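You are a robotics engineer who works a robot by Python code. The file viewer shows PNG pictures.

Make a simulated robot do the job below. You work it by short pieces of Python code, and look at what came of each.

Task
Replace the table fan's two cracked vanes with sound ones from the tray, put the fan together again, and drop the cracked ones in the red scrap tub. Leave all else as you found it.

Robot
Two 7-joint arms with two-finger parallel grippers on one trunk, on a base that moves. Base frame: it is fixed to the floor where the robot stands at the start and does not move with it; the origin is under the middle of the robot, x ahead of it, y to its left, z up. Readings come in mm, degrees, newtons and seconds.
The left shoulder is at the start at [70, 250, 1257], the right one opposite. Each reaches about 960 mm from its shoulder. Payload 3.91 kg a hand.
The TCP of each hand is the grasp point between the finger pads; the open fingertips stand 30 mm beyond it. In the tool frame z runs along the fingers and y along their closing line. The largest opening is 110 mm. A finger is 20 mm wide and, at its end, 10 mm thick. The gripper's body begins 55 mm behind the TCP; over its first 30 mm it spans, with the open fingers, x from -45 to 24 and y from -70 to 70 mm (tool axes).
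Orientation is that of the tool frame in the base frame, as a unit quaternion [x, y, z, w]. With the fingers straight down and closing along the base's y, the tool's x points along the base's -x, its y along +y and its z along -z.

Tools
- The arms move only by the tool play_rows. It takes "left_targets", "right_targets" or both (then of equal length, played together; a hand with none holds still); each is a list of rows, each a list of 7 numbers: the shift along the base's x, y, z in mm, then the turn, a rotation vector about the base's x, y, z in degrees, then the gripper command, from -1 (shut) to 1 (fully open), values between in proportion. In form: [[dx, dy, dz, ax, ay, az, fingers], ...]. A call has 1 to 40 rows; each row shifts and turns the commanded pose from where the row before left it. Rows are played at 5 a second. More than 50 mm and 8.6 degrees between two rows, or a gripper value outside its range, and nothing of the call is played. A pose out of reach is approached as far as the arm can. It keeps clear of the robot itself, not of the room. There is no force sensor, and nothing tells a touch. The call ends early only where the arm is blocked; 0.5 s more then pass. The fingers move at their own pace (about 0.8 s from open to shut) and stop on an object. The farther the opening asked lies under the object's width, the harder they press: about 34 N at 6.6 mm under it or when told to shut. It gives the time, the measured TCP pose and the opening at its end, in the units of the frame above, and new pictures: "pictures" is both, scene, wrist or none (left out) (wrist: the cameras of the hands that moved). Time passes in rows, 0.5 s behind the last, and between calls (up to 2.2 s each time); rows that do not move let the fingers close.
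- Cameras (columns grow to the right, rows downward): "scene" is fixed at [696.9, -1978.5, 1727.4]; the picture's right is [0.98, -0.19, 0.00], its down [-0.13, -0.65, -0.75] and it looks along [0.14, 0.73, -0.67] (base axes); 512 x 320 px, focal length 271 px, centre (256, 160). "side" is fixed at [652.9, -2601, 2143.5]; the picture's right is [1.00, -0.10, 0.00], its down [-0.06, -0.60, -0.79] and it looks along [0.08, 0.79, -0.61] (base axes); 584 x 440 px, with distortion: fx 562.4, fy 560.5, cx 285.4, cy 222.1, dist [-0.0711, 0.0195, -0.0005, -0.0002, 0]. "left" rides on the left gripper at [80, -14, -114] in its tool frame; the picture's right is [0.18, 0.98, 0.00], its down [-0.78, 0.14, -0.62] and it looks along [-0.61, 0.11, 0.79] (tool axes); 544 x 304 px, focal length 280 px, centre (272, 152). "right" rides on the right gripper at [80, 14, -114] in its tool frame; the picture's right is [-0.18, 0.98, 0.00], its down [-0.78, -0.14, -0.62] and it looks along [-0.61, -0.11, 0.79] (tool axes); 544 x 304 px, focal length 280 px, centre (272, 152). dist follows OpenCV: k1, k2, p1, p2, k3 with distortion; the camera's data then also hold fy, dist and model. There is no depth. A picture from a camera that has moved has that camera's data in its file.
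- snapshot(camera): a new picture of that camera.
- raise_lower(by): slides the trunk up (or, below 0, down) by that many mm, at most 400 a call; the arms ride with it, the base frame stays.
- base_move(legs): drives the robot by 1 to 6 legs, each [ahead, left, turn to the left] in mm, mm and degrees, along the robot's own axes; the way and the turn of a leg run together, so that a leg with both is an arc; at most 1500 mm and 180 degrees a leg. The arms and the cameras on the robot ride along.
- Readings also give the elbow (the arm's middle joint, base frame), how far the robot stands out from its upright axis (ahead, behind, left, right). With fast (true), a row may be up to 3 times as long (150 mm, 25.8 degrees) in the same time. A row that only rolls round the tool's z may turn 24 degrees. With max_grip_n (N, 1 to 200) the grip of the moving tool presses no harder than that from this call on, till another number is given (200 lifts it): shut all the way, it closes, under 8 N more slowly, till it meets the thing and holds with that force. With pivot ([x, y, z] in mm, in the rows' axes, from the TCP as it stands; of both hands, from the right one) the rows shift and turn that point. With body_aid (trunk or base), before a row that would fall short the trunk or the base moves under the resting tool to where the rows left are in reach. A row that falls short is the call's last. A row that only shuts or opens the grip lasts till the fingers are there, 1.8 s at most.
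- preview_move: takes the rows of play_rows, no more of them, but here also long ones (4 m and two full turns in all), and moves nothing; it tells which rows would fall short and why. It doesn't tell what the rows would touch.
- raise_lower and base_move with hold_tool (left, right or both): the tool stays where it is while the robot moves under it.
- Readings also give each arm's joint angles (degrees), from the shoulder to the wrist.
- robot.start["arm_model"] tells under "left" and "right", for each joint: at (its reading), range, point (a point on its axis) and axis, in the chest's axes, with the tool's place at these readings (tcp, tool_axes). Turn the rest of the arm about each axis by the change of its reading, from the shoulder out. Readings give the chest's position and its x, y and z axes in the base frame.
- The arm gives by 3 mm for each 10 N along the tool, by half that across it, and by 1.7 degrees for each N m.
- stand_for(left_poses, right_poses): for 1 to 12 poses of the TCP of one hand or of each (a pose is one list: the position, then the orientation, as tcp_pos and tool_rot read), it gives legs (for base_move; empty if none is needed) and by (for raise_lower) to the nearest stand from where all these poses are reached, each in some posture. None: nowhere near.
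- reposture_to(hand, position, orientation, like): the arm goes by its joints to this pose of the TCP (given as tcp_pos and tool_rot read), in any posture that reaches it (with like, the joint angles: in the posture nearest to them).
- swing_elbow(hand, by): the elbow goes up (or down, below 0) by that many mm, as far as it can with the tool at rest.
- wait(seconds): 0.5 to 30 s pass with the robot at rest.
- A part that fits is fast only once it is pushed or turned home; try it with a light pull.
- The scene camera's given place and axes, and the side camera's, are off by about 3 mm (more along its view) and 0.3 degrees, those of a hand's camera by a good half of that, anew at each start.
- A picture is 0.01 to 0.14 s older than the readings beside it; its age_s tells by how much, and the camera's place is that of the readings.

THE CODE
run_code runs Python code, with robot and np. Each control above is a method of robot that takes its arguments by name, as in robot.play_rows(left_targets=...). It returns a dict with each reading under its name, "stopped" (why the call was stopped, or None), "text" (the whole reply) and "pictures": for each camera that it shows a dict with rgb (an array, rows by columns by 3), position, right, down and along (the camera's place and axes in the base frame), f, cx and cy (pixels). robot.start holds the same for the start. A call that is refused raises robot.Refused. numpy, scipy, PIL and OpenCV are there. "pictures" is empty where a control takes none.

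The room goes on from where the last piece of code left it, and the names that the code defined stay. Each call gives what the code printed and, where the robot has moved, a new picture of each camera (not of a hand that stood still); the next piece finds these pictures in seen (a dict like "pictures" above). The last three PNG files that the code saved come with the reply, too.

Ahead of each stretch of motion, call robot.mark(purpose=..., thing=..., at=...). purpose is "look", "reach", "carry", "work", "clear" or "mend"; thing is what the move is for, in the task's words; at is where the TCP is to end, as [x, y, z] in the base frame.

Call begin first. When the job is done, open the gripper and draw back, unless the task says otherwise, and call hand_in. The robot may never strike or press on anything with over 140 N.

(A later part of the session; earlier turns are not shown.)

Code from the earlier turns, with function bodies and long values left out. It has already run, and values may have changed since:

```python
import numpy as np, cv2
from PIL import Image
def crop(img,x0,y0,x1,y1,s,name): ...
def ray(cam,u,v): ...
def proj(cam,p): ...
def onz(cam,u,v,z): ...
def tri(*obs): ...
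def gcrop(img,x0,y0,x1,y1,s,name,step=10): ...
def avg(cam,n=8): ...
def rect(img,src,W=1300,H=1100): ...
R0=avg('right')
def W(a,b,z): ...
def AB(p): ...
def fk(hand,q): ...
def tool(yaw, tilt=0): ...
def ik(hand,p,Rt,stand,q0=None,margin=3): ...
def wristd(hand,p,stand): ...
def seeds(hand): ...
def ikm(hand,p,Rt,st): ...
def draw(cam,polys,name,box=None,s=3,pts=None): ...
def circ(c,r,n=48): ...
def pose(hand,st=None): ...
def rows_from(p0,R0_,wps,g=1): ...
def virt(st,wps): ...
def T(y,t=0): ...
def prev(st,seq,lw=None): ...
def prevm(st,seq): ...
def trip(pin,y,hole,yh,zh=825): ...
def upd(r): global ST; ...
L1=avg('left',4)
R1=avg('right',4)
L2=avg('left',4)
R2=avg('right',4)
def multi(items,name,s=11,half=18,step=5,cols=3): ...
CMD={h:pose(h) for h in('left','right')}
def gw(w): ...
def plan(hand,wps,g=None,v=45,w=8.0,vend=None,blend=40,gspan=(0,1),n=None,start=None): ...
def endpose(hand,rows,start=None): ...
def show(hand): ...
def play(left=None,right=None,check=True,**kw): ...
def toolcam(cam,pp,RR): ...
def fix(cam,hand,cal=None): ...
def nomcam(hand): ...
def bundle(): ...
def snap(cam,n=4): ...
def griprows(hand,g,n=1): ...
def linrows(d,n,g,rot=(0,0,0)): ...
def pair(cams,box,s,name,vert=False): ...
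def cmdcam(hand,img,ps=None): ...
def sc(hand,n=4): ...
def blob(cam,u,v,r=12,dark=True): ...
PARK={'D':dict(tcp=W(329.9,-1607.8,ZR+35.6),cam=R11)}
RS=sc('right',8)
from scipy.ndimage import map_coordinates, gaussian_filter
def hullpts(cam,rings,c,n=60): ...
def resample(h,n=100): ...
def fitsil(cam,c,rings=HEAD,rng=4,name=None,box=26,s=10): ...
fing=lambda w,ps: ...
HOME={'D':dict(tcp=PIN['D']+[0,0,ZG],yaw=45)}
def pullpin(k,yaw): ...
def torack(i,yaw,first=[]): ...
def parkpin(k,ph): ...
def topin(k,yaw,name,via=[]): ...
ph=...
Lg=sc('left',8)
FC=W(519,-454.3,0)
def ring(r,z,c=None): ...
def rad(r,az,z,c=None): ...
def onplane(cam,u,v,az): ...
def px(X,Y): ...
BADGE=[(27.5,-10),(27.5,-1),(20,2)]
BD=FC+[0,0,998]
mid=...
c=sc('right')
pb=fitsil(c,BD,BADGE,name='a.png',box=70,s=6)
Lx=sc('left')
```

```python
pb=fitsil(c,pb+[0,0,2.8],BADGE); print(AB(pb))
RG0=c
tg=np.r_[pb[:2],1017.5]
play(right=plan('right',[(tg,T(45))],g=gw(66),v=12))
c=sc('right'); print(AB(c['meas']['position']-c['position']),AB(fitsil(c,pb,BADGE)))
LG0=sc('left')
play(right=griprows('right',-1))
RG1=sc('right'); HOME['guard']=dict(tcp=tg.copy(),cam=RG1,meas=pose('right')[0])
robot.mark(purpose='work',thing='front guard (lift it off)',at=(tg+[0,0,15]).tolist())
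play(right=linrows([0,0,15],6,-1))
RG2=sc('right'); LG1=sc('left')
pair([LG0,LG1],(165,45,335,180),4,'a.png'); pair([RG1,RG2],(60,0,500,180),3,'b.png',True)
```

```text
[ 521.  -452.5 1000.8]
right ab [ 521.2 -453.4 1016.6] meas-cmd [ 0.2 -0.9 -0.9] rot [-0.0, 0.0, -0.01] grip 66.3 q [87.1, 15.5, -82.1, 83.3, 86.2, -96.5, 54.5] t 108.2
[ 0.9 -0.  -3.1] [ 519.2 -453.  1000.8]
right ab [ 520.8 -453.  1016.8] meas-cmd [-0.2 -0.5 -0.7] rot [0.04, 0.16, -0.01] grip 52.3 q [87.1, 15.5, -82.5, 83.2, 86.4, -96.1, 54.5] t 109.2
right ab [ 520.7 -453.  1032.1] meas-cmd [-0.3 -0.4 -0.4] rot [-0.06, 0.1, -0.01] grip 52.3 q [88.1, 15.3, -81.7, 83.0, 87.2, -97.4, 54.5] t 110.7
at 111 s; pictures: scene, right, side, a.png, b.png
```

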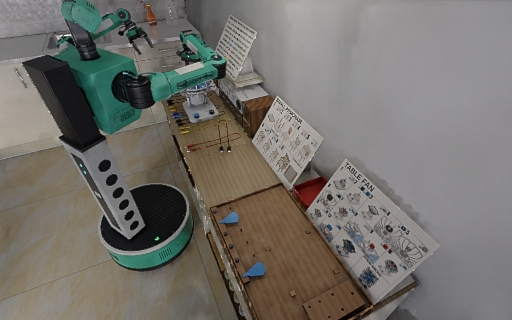

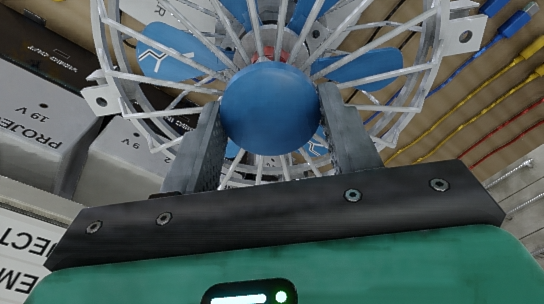

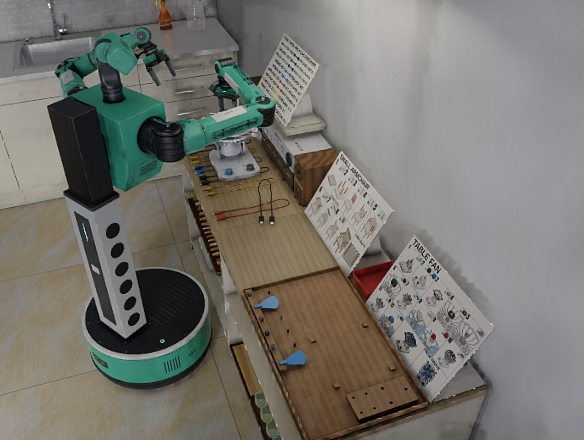

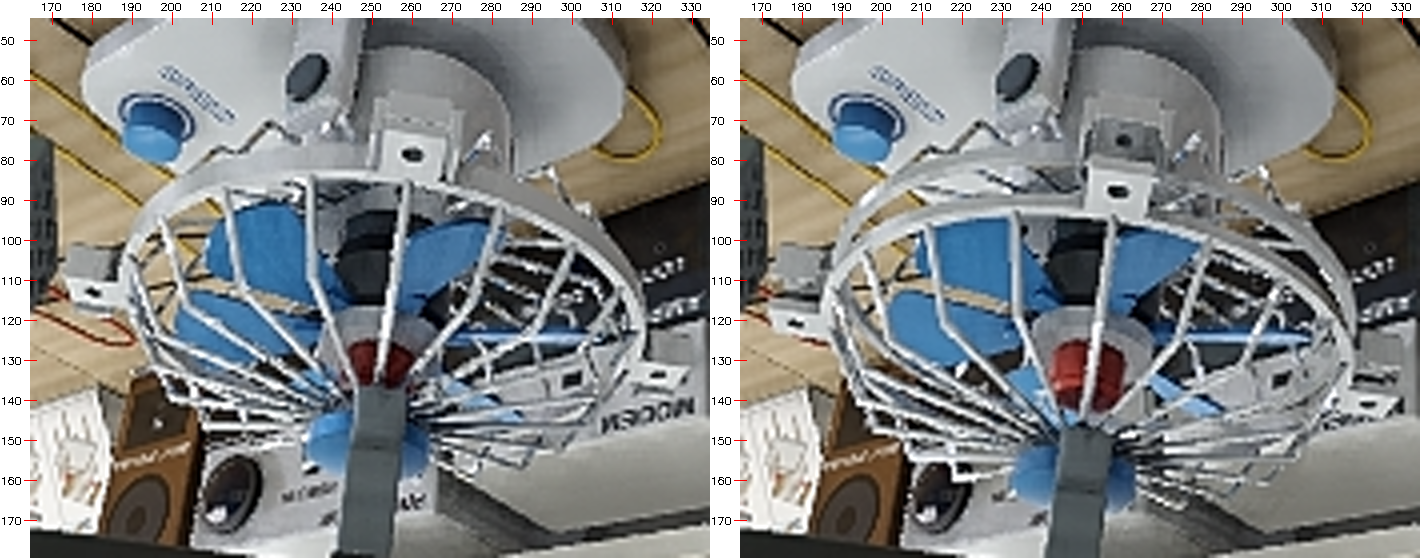

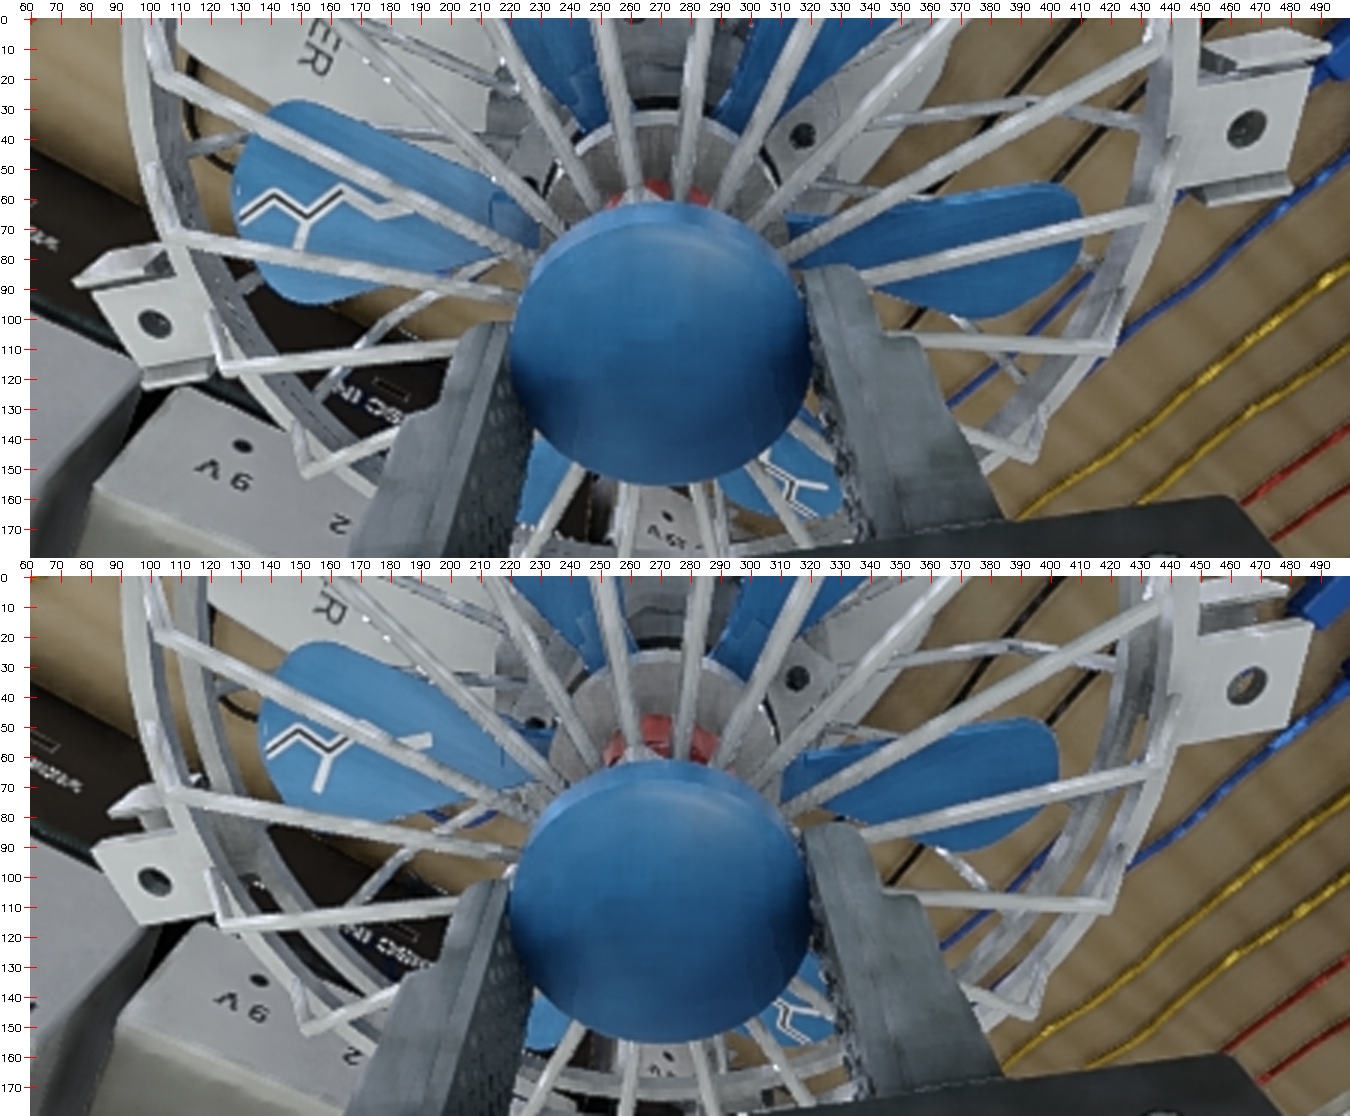

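```python
def linepts(cam,p0,p1,n=14,w=3):
    g=cam['rgb'].astype(float).mean(2); p0=np.array(p0,float);p1=np.array(p1,float); d=(p1-p0)/np.linalg.norm(p1-p0); nr=np.array([d[1],-d[0]]); out=[]
    for t in np.linspace(0,1,n):
        q=p0+t*(p1-p0); s=np.linspace(-w,w,25); val=np.mean([map_coordinates(g,(q+k*d+s[:,None]*nr)[:,::-1].T,order=3) for k in(-1,0,1)],0); out.append(q+s[np.argmin(val)]*nr)
    return np.array(out)
Ra,Rb,Rc_=fix(R0,'right'),fix(R1,'right'),fix(R2,'right')
la=np.vstack([linepts(Ra,(139,116.5),(146,124),5),linepts(Ra,(177,160),(185,169),5)]); lb=linepts(Rb,(289,45),(276,72)); lc=linepts(Rc_,(298,43),(277,87))
for z in(760,765,770):
    print(z,[np.round(np.polyval(np.polyfit(*np.array([AB(onz(c_,u,v,z))[:2] for u,v in l]).T,1),600),1) for c_,l in((Ra,la),(Rb,lb),(Rc_,lc))])
draw(LG1,[ring(119,932.7+15),ring(119,937.7+15)],'a.png',(180,70,330,150),8)
```

```text
760 [np.float64(-952.9), np.float64(-952.3), np.float64(-953.2)]
765 [np.float64(-949.1), np.float64(-953.2), np.float64(-954.2)]
770 [np.float64(-945.4), np.float64(-954.1), np.float64(-955.2)]
at 111 s; pictures: a.png
```

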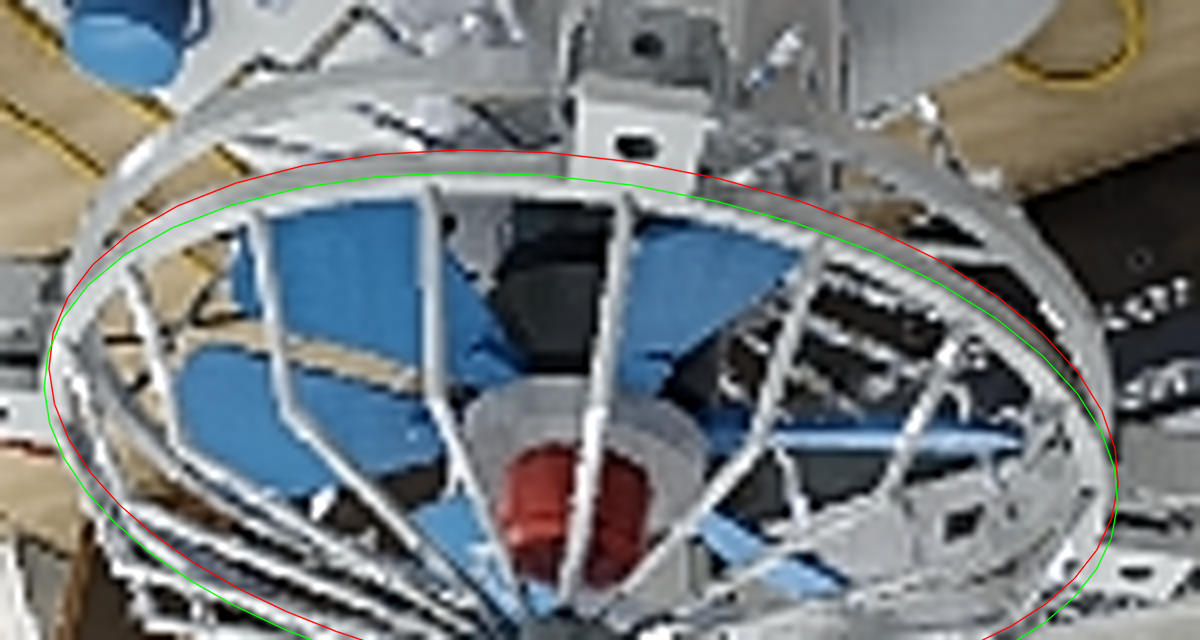

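```python
GP=W(520,-1182,845)
robot.mark(purpose='carry',thing='front guard to the free bench',at=GP.tolist())
play(right=plan('right',[(tg+[0,0,85],T(45)),(W(530,-720,1095),T(45)),(W(545,-950,1020),T(45)),(GP+[0,0,110],T(45)),(GP+[0,0,60],T(45))],v=32,blend=45))
Ra1=sc('right'); print(AB(Ra1['meas']['position']-Ra1['position']))
play(right=plan('right',[(GP+[0,0,10],T(45))],v=18))
Ra2=sc('right'); print(AB(Ra2['meas']['position']-Ra2['position']))
pair([Ra1,Ra2],(0,0,544,180),2,'a.png',True)
LF0=sc('left',8); gcrop(LF0,180,60,330,160,8,'b.png')
```

```text
right ab [  521.2 -1179.5   903.7] meas-cmd [ 1.2  2.5 -1.3] rot [-0.06, 0.1, -0.01] grip 52.3 q [79.2, 120.4, -100.2, 120.8, 84.6, -70.5, -12.0] t 117.9
[ 1.3  2.3 -0.2]
right ab [  520.8 -1182.4   854. ] meas-cmd [ 0.8 -0.4 -1. ] rot [-0.06, 0.1, -0.01] grip 52.3 q [78.1, 117.6, -106.6, 118.5, 81.6, -63.6, -10.8] t 119.4
[ 2.3 -0.7 -1. ]
at 119 s; pictures: scene, right, side, a.png, b.png
```

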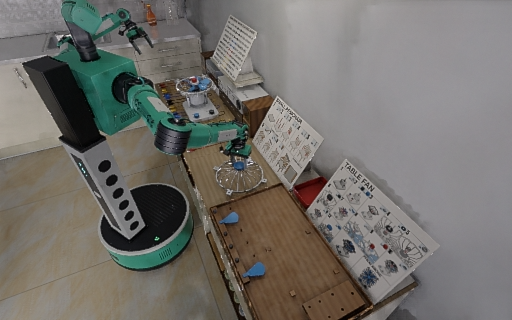

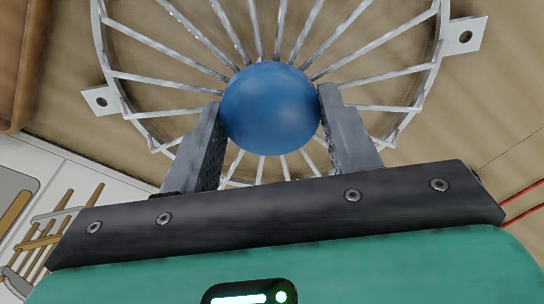

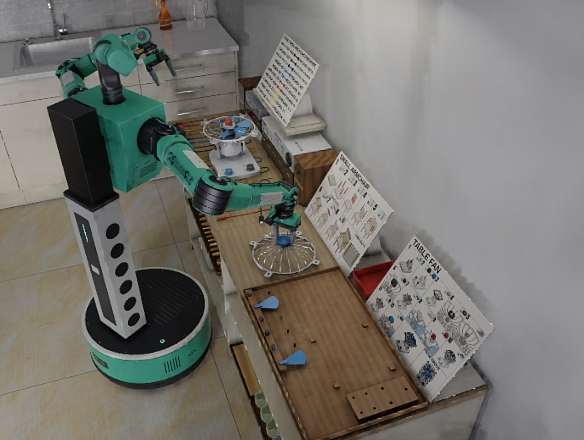

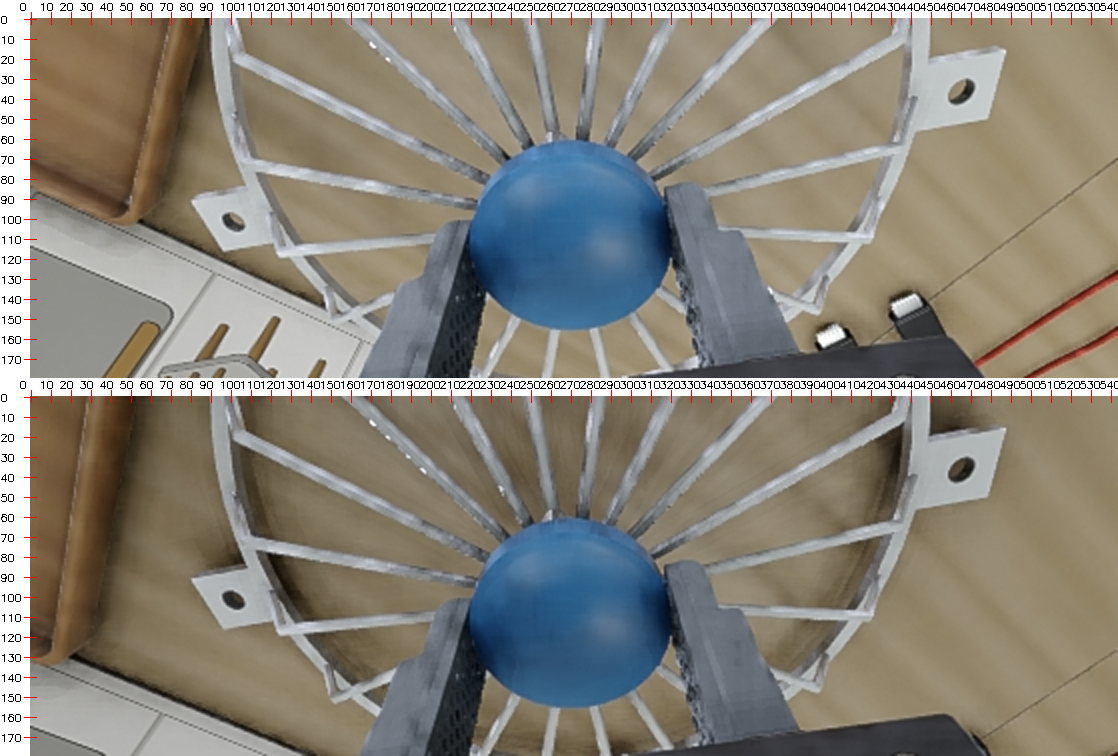

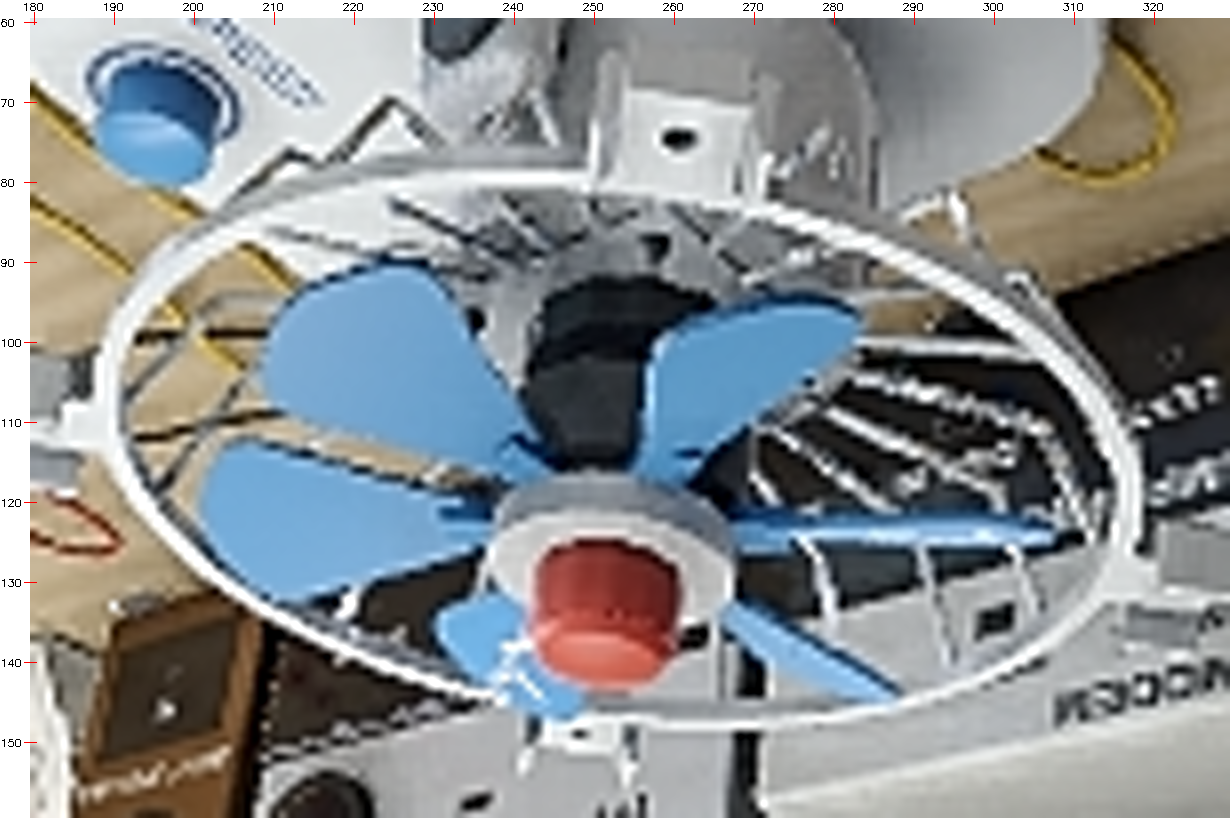

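```python
l1=linepts(Ra1,(462,133),(538,74.5)); l2=linepts(Ra2,(484,166),(538,131))
for z in(756,760,764,768):
    print(z,[np.round(np.polyval(np.polyfit(*np.array([AB(onz(c_,u,v,z))[:2] for u,v in l]).T,1),520),1) for c_,l in((Ra,la),(Rb,lb),(Rc_,lc),(Ra1['meas'],l1),(Ra2['meas'],l2))])
```

```text
756 [np.float64(-956.1), np.float64(-952.0), np.float64(-952.5), np.float64(-948.1), np.float64(-950.1)]
760 [np.float64(-953.1), np.float64(-952.6), np.float64(-953.3), np.float64(-952.3), np.float64(-955.4)]
764 [np.float64(-950.1), np.float64(-953.3), np.float64(-954.1), np.float64(-956.5), np.float64(-960.6)]
768 [np.float64(-947.1), np.float64(-954.0), np.float64(-954.9), np.float64(-960.8), np.float64(-965.8)]
at 119 s; pictures: none, as the robot has not moved
```

```python
ZB=760.0
GP=W(520,-1182,843.5)
play(right=plan('right',[(GP,T(45))],v=5))
c=sc('right'); print(AB(c['meas']['position']-c['position']))
PARK['guard']=dict(tcp=GP.copy(),cam0=c)
robot.mark(purpose='clear',thing='front guard',at=(GP+[0,0,35]).tolist())
play(right=griprows('right',gw(72))+linrows([0,0,12],1,gw(72))+linrows([0,0,23],1,gw(72)))
c2=sc('right'); PARK['guard']['cam']=c2
pair([c,c2],(0,0,544,180),2,'a.png',True)
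draw(LF0,[ring(15,949),ring(15,968),ring(12,975),ring(28,940),ring(28,949)],'b.png',(225,105,280,150),16)
```

```text
right ab [  520.4 -1181.4   842.5] meas-cmd [ 0.4  0.6 -1. ] rot [-0.04, -0.16, -0.01] grip 52.3 q [78.0, 117.0, -107.7, 118.2, 80.9, -62.3, -10.3] t 120.7
[ 1.   0.2 -0.4]
right ab [  520.6 -1182.7   879.2] meas-cmd [ 0.6 -0.7  0.7] rot [-0.06, 0.1, -0.01] grip 72.4 q [77.5, 119.4, -101.8, 119.8, 83.9, -67.2, -11.8] t 122.0
at 122 s; pictures: scene, right, side, a.png, b.png
```

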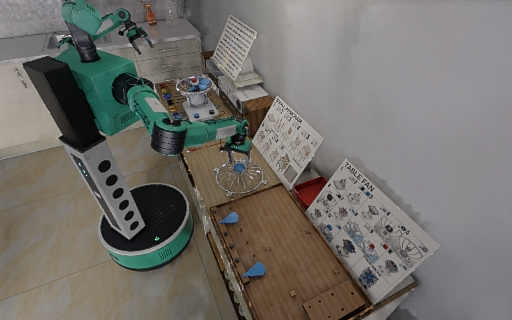

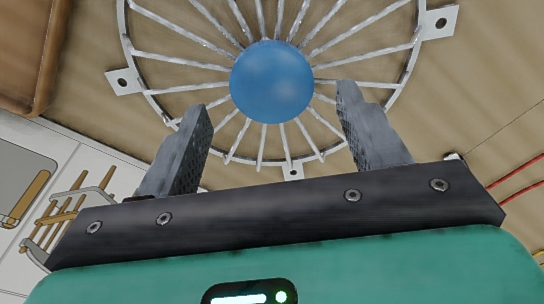

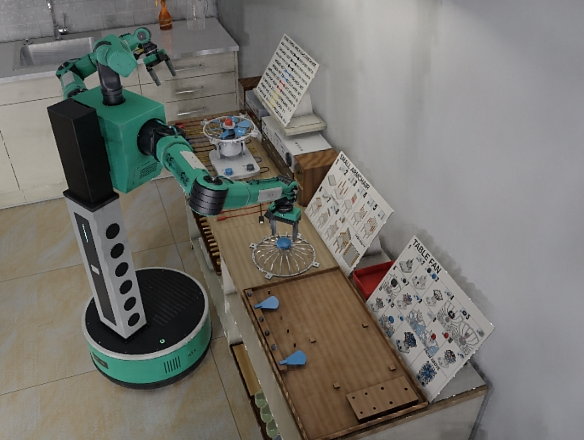

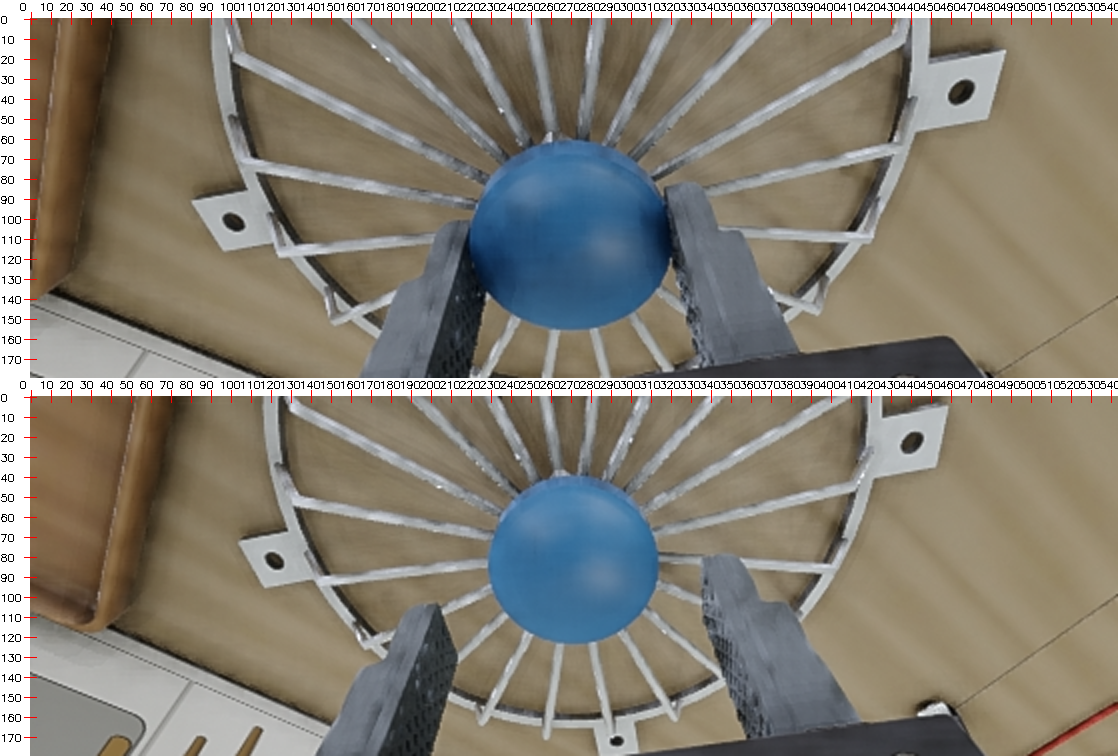

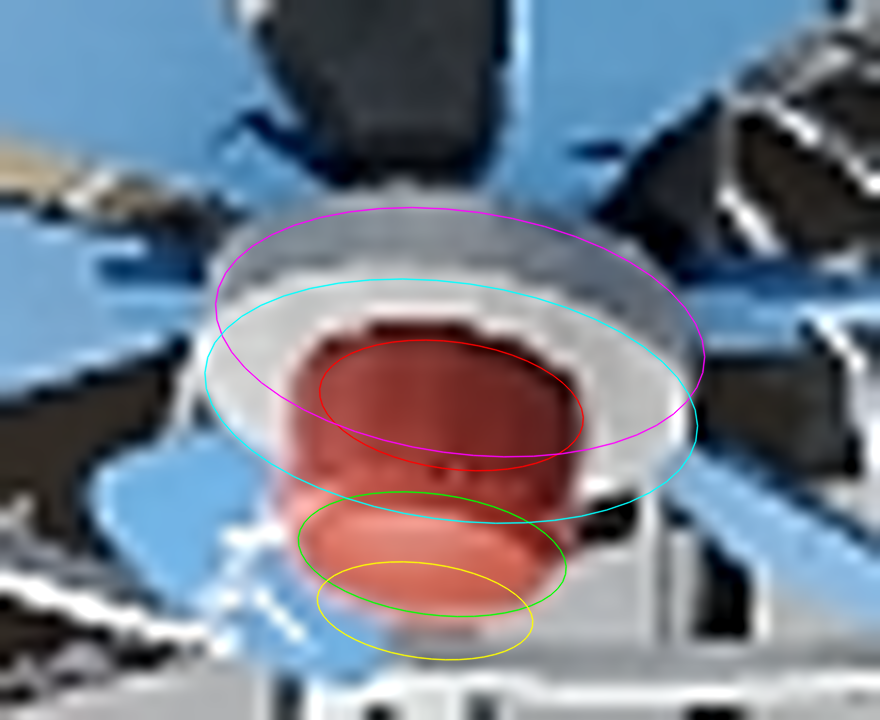

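```python
robot.mark(purpose='reach',thing='red cap on the rotor',at=(FC+[0,0,982]).tolist())
FC=W(519.3,-453.6,0)
play(right=plan('right',[(W(530,-1130,960),T(42)),(W(555,-900,1030),T(35)),(W(545,-650,1060),T(30)),(FC+W(0,-15,1060),T(30)),(FC+[0,0,1025],T(30))],g=gw(54),blend=50))
RS0=c=sc('right',8); print(AB(c['meas']['position']-c['position']))
SPIN=[(16.5,-23.5),(16.5,-6),(13,0)]
ps=fitsil(c['meas'],FC+[0,0,971],SPIN,name='a.png',box=60,s=7); print(AB(ps))
gcrop(c,110,0,430,170,4,'b.png')
```

```text
right ab [ 519.3 -452.5 1023.7] meas-cmd [ 0.   1.1 -1.3] rot [-0.19, 0.17, -0.04] grip 53.8 q [89.8, 15.5, -84.6, 83.0, 89.2, -95.2, 69.8] t 127.3
[ 2.   1.7 -1.7]
[ 520.8 -453.3  971. ]
at 127 s; pictures: scene, right, side, a.png, b.png
```

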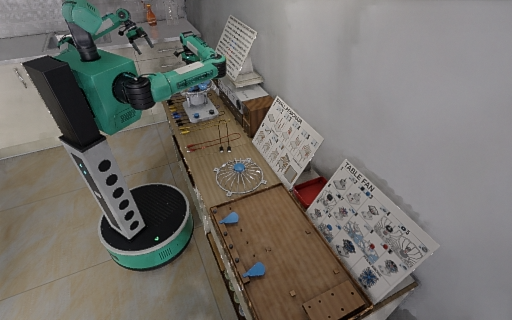

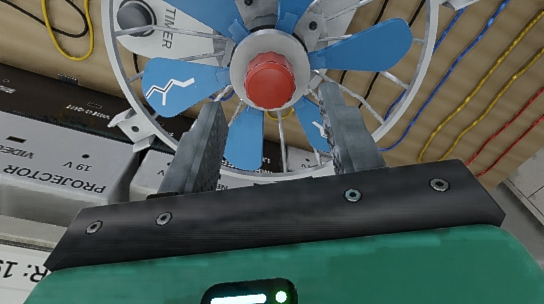

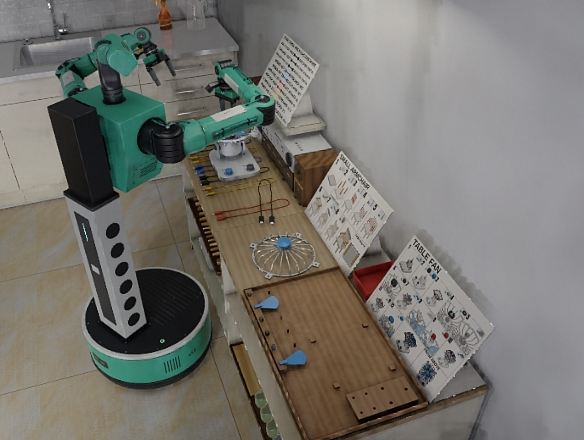

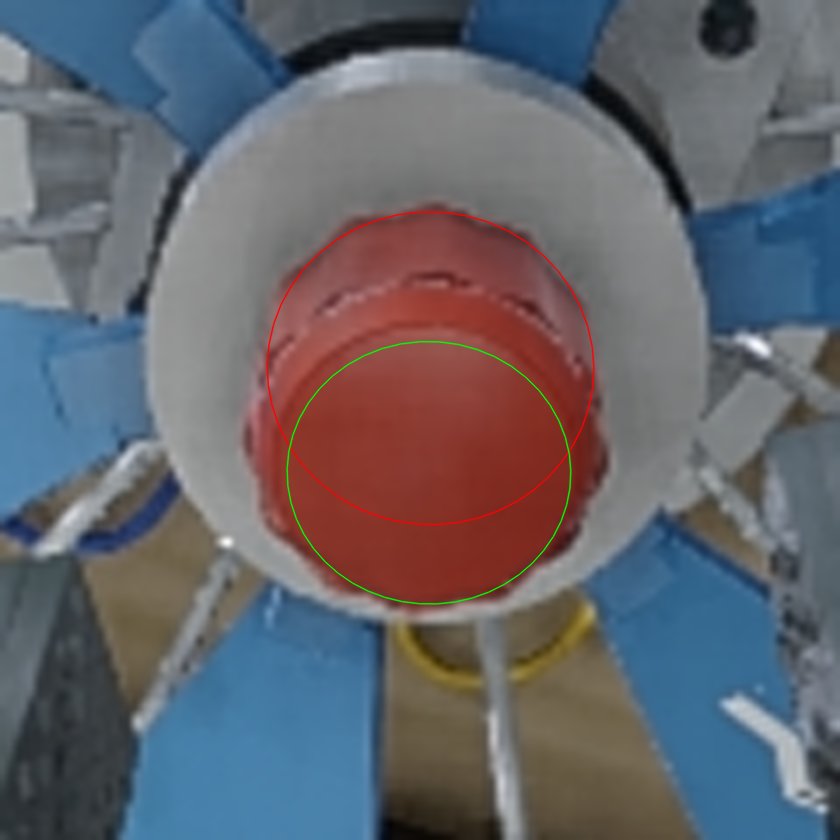

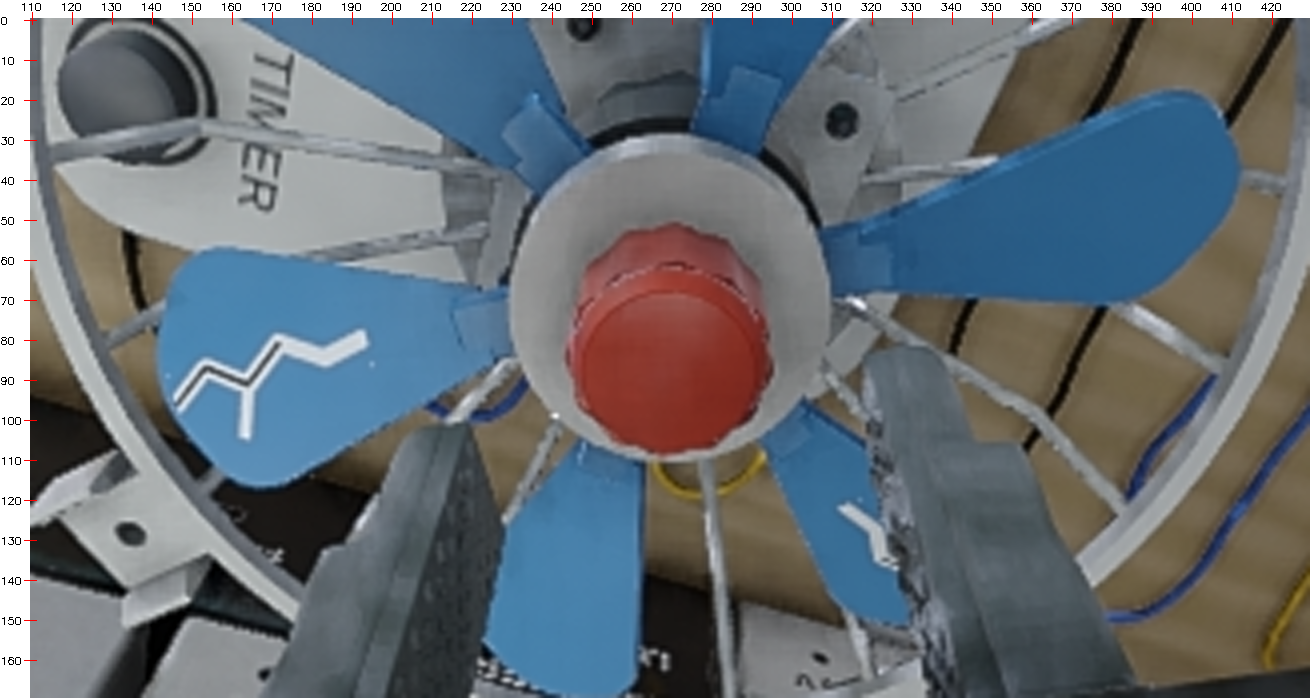

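```python
SPIN=[(17,-23.5),(17,-6),(13,0)]
tg=W(519.2,-454.4,982.5)
play(right=plan('right',[(tg+[0,0,20],T(30)),(tg,T(30))],g=gw(48),v=14,blend=4))
c=sc('right'); print(AB(c['meas']['position']-c['position'])); q=fitsil(c,np.r_[tg[:2],972.5],SPIN,name='c.png',box=60,s=5); d=CMD['right'][1].T@(q-tg); print('tool',d)
if abs(d[1])<1.5:
    play(right=griprows('right',-1))
    c1=sc('right'); l1_=sc('left'); HOME['spin']=dict(tcp=tg.copy(),cam=c1,meas=pose('right')[0],yaw=30,left=l1_)
    robot.mark(purpose='work',thing='red cap (pull it off)',at=(tg+[0,0,10]).tolist())
    play(right=linrows([0,0,10],5,-1))
    c2=sc('right'); l2_=sc('left')
    pair([l1_,l2_],(165,45,335,180),4,'a.png'); pair([c1,c2],(160,20,380,180),3,'b.png')
```

```text
right ab [ 519.8 -455.3  981.8] meas-cmd [ 0.6 -0.9 -0.7] rot [-0.15, 0.06, -0.04] grip 48.0 q [86.4, 16.0, -86.1, 83.8, 86.2, -92.5, 69.9] t 128.8
[ 1.5 -0.  -1.6]
tool [-1.5  1.6 10. ]
at 129 s; pictures: scene, right, side, c.png
```

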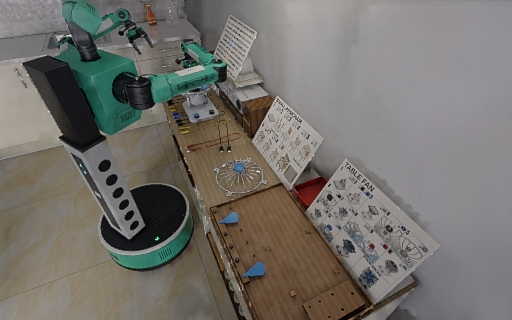

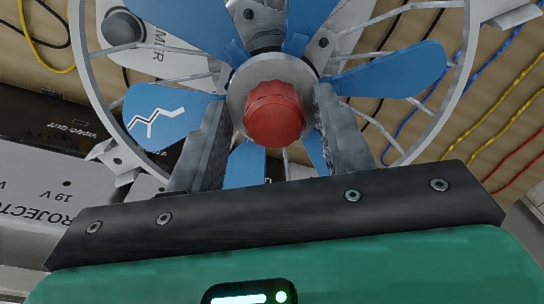

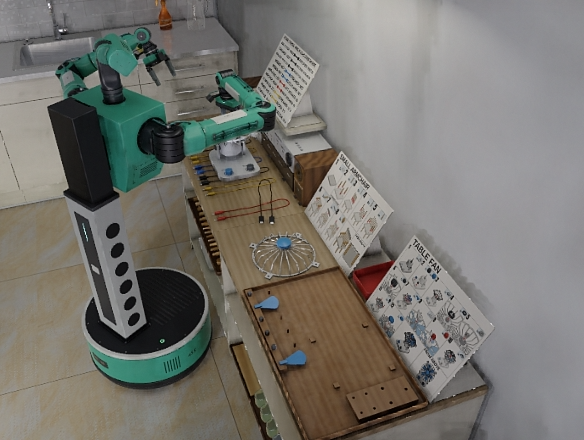

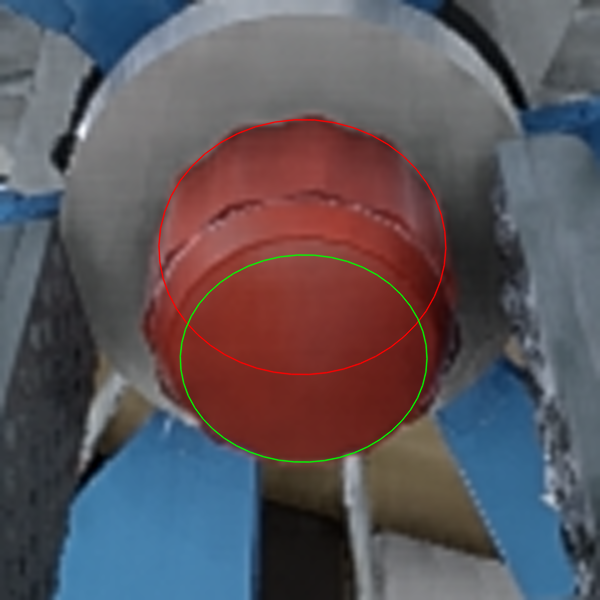

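```python
corr=CMD['right'][1]@np.array([-1.0,1.4,0]); tg=tg+corr
play(right=linrows(corr,1,gw(44))+griprows('right',-1))
c1=sc('right'); l1_=sc('left'); HOME['spin']=dict(tcp=tg.copy(),cam=c1,meas=pose('right')[0],yaw=30,left=l1_)
robot.mark(purpose='work',thing='red cap (pull it off)',at=(tg+[0,0,10]).tolist())
play(right=linrows([0,0,10],5,-1))
c2=sc('right'); l2_=sc('left')
pair([l1_,l2_],(165,45,335,180),4,'a.png'); pair([c1,c2],(160,20,380,180),3,'b.png')
```

```text
right ab [ 518.3 -453.4  981.5] meas-cmd [-1.  -0.7 -1. ] rot [-0.3, 0.13, -0.04] grip 32.8 q [86.4, 15.6, -86.1, 83.3, 86.2, -92.5, 69.7] t 129.8
right ab [ 520.3 -453.   985.2] meas-cmd [ 1.  -0.3 -7.3] rot [0.27, 0.24, 0.07] grip 32.8 q [86.6, 15.9, -85.6, 83.7, 86.3, -92.5, 69.9] t 131.2
at 131 s; pictures: scene, right, side, a.png, b.png
```

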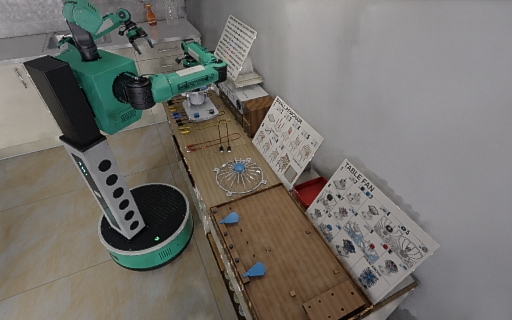

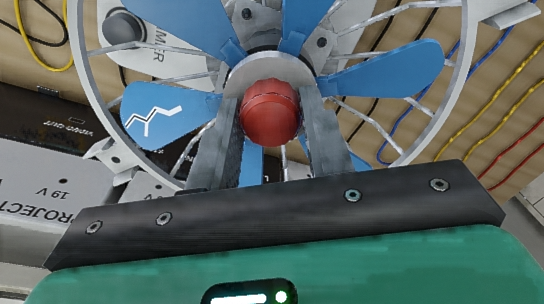

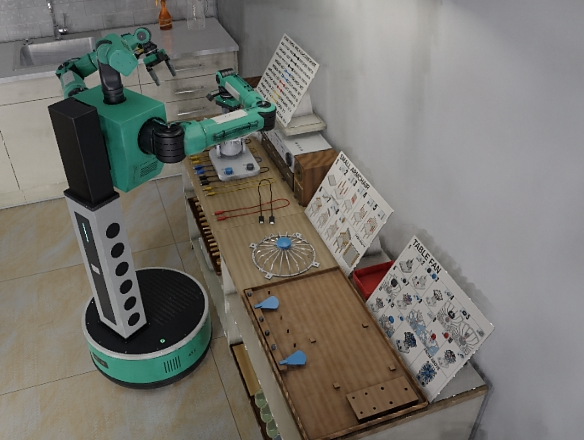

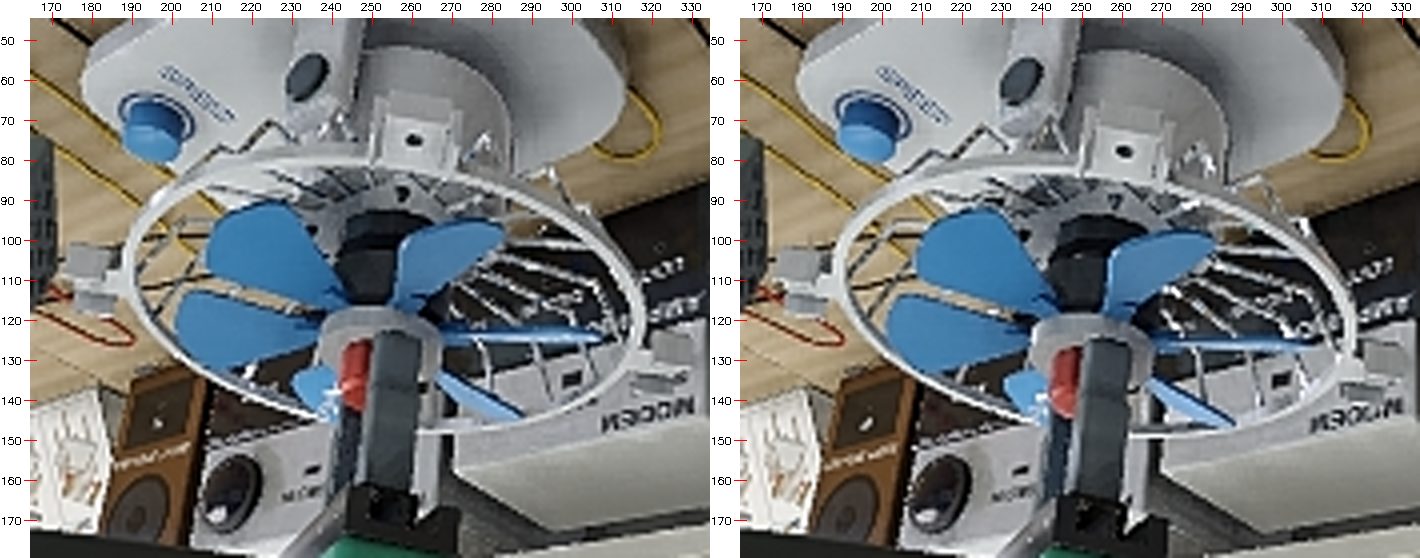

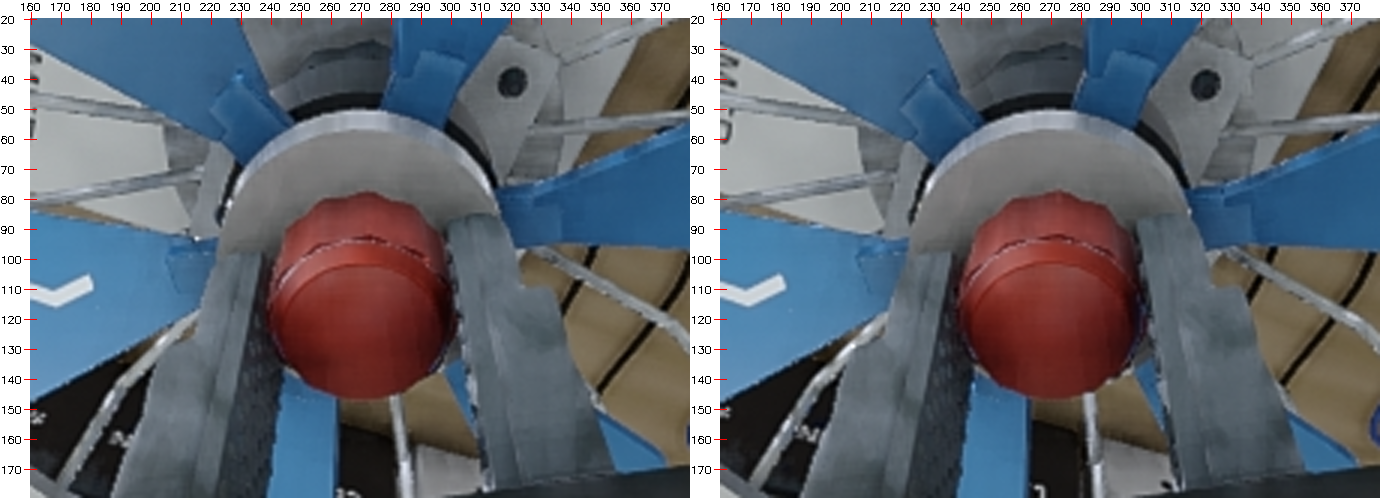

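```python
robot.mark(purpose='mend',thing='table fan (set it down again)',at=tg.tolist())
play(right=linrows([0,0,-10],5,-1))
c3=sc('right'); l3_=sc('left')
pair([l1_,l3_],(165,45,335,180),4,'a.png')
RSs=RS['rgb'][25:112,210:300][::-1,::-1]
Image.fromarray(cv2.resize(RSs,None,fx=12,fy=12,interpolation=cv2.INTER_LANCZOS4)).save('b.png')
gcrop(LF0,150,0,330,110,7,'c.png')
```

```text
right ab [ 521.  -449.5  982.6] meas-cmd [1.6 3.1 0.1] rot [-0.04, 0.11, -0.04] grip 32.8 q [86.4, 15.4, -85.8, 82.9, 86.0, -92.7, 69.5] t 132.3
at 132 s; pictures: scene, right, side, a.png, b.png, c.png
```

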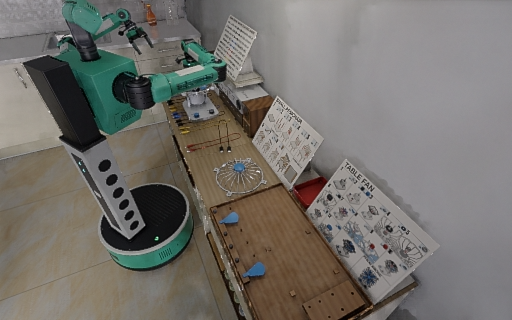

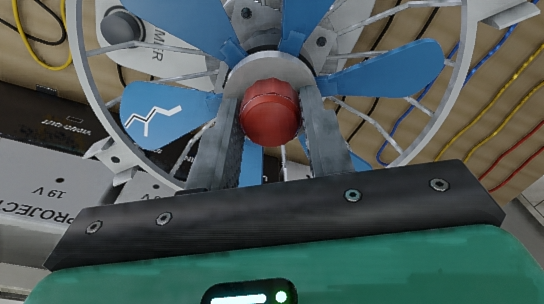

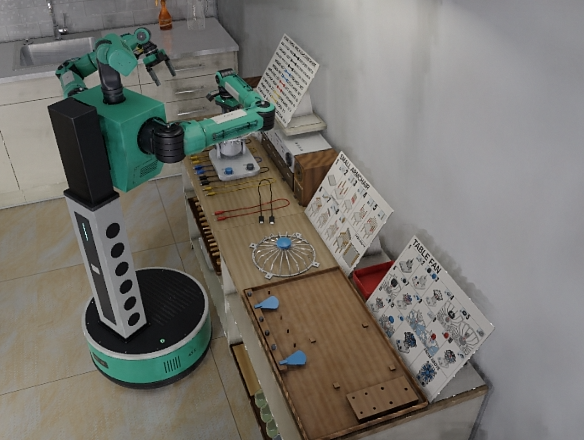

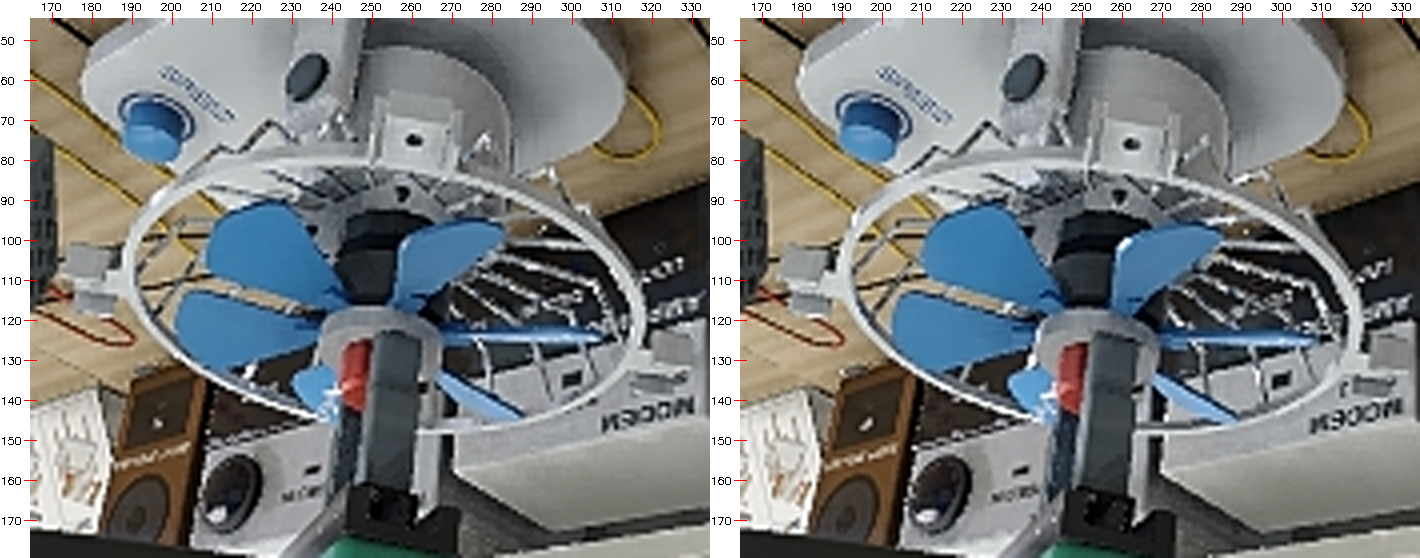

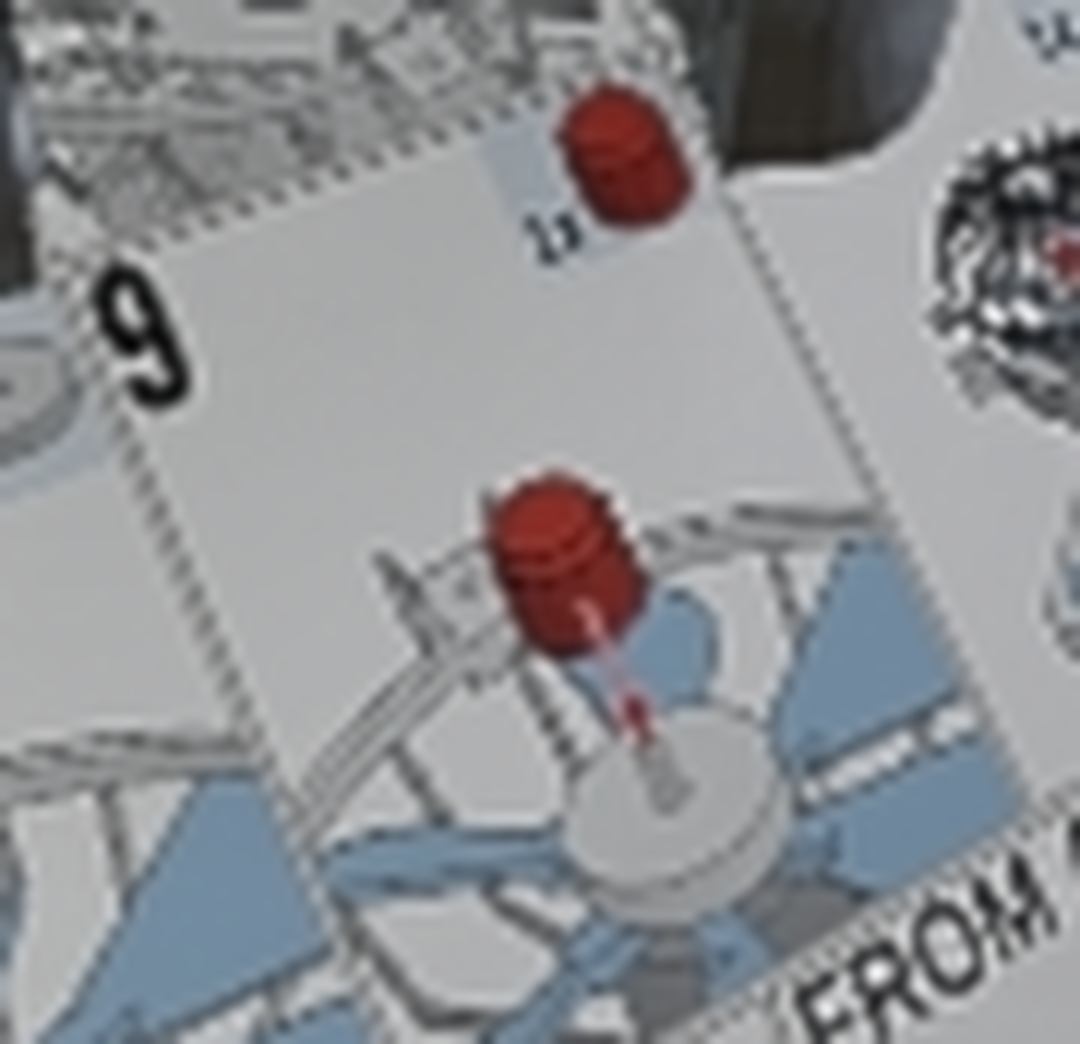

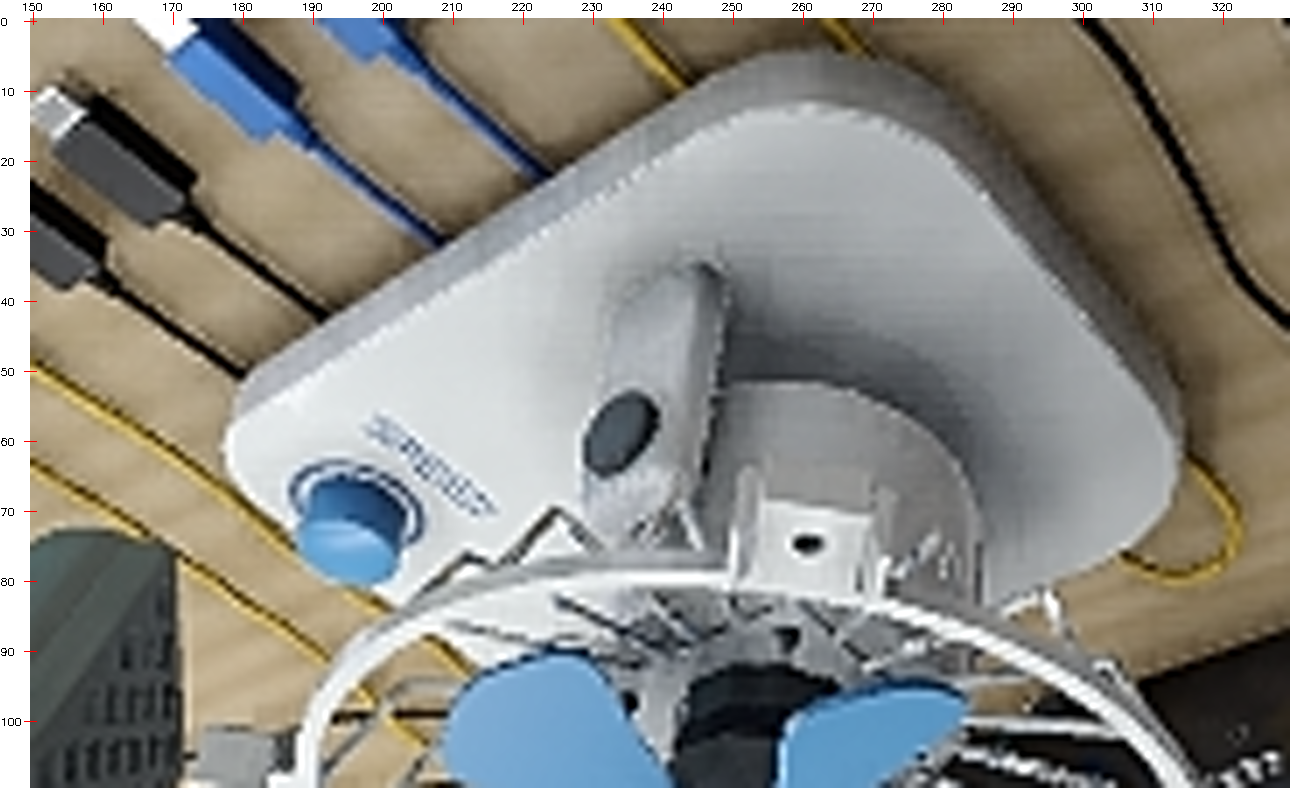

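```python
robot.mark(purpose='work',thing='red cap (try turning it)',at=(tg+W(1,2,0)).tolist())
play(right=linrows(W(1,2,0),3,-1,rot=(0,0,8)))
c4=sc('right'); l4_=sc('left')
pair([l3_,l4_],(165,5,335,180),4,'a.png'); pair([c3,c4],(110,0,450,180),2,'b.png')
```

```text
right ab [ 518.4 -448.5  981.1] meas-cmd [-2.   2.1 -1.4] rot [-0.2, 0.15, -0.24] grip 32.8 q [86.3, 15.1, -85.8, 82.6, 86.0, -92.7, 61.7] t 133.3
at 133 s; pictures: scene, right, side, a.png, b.png
```

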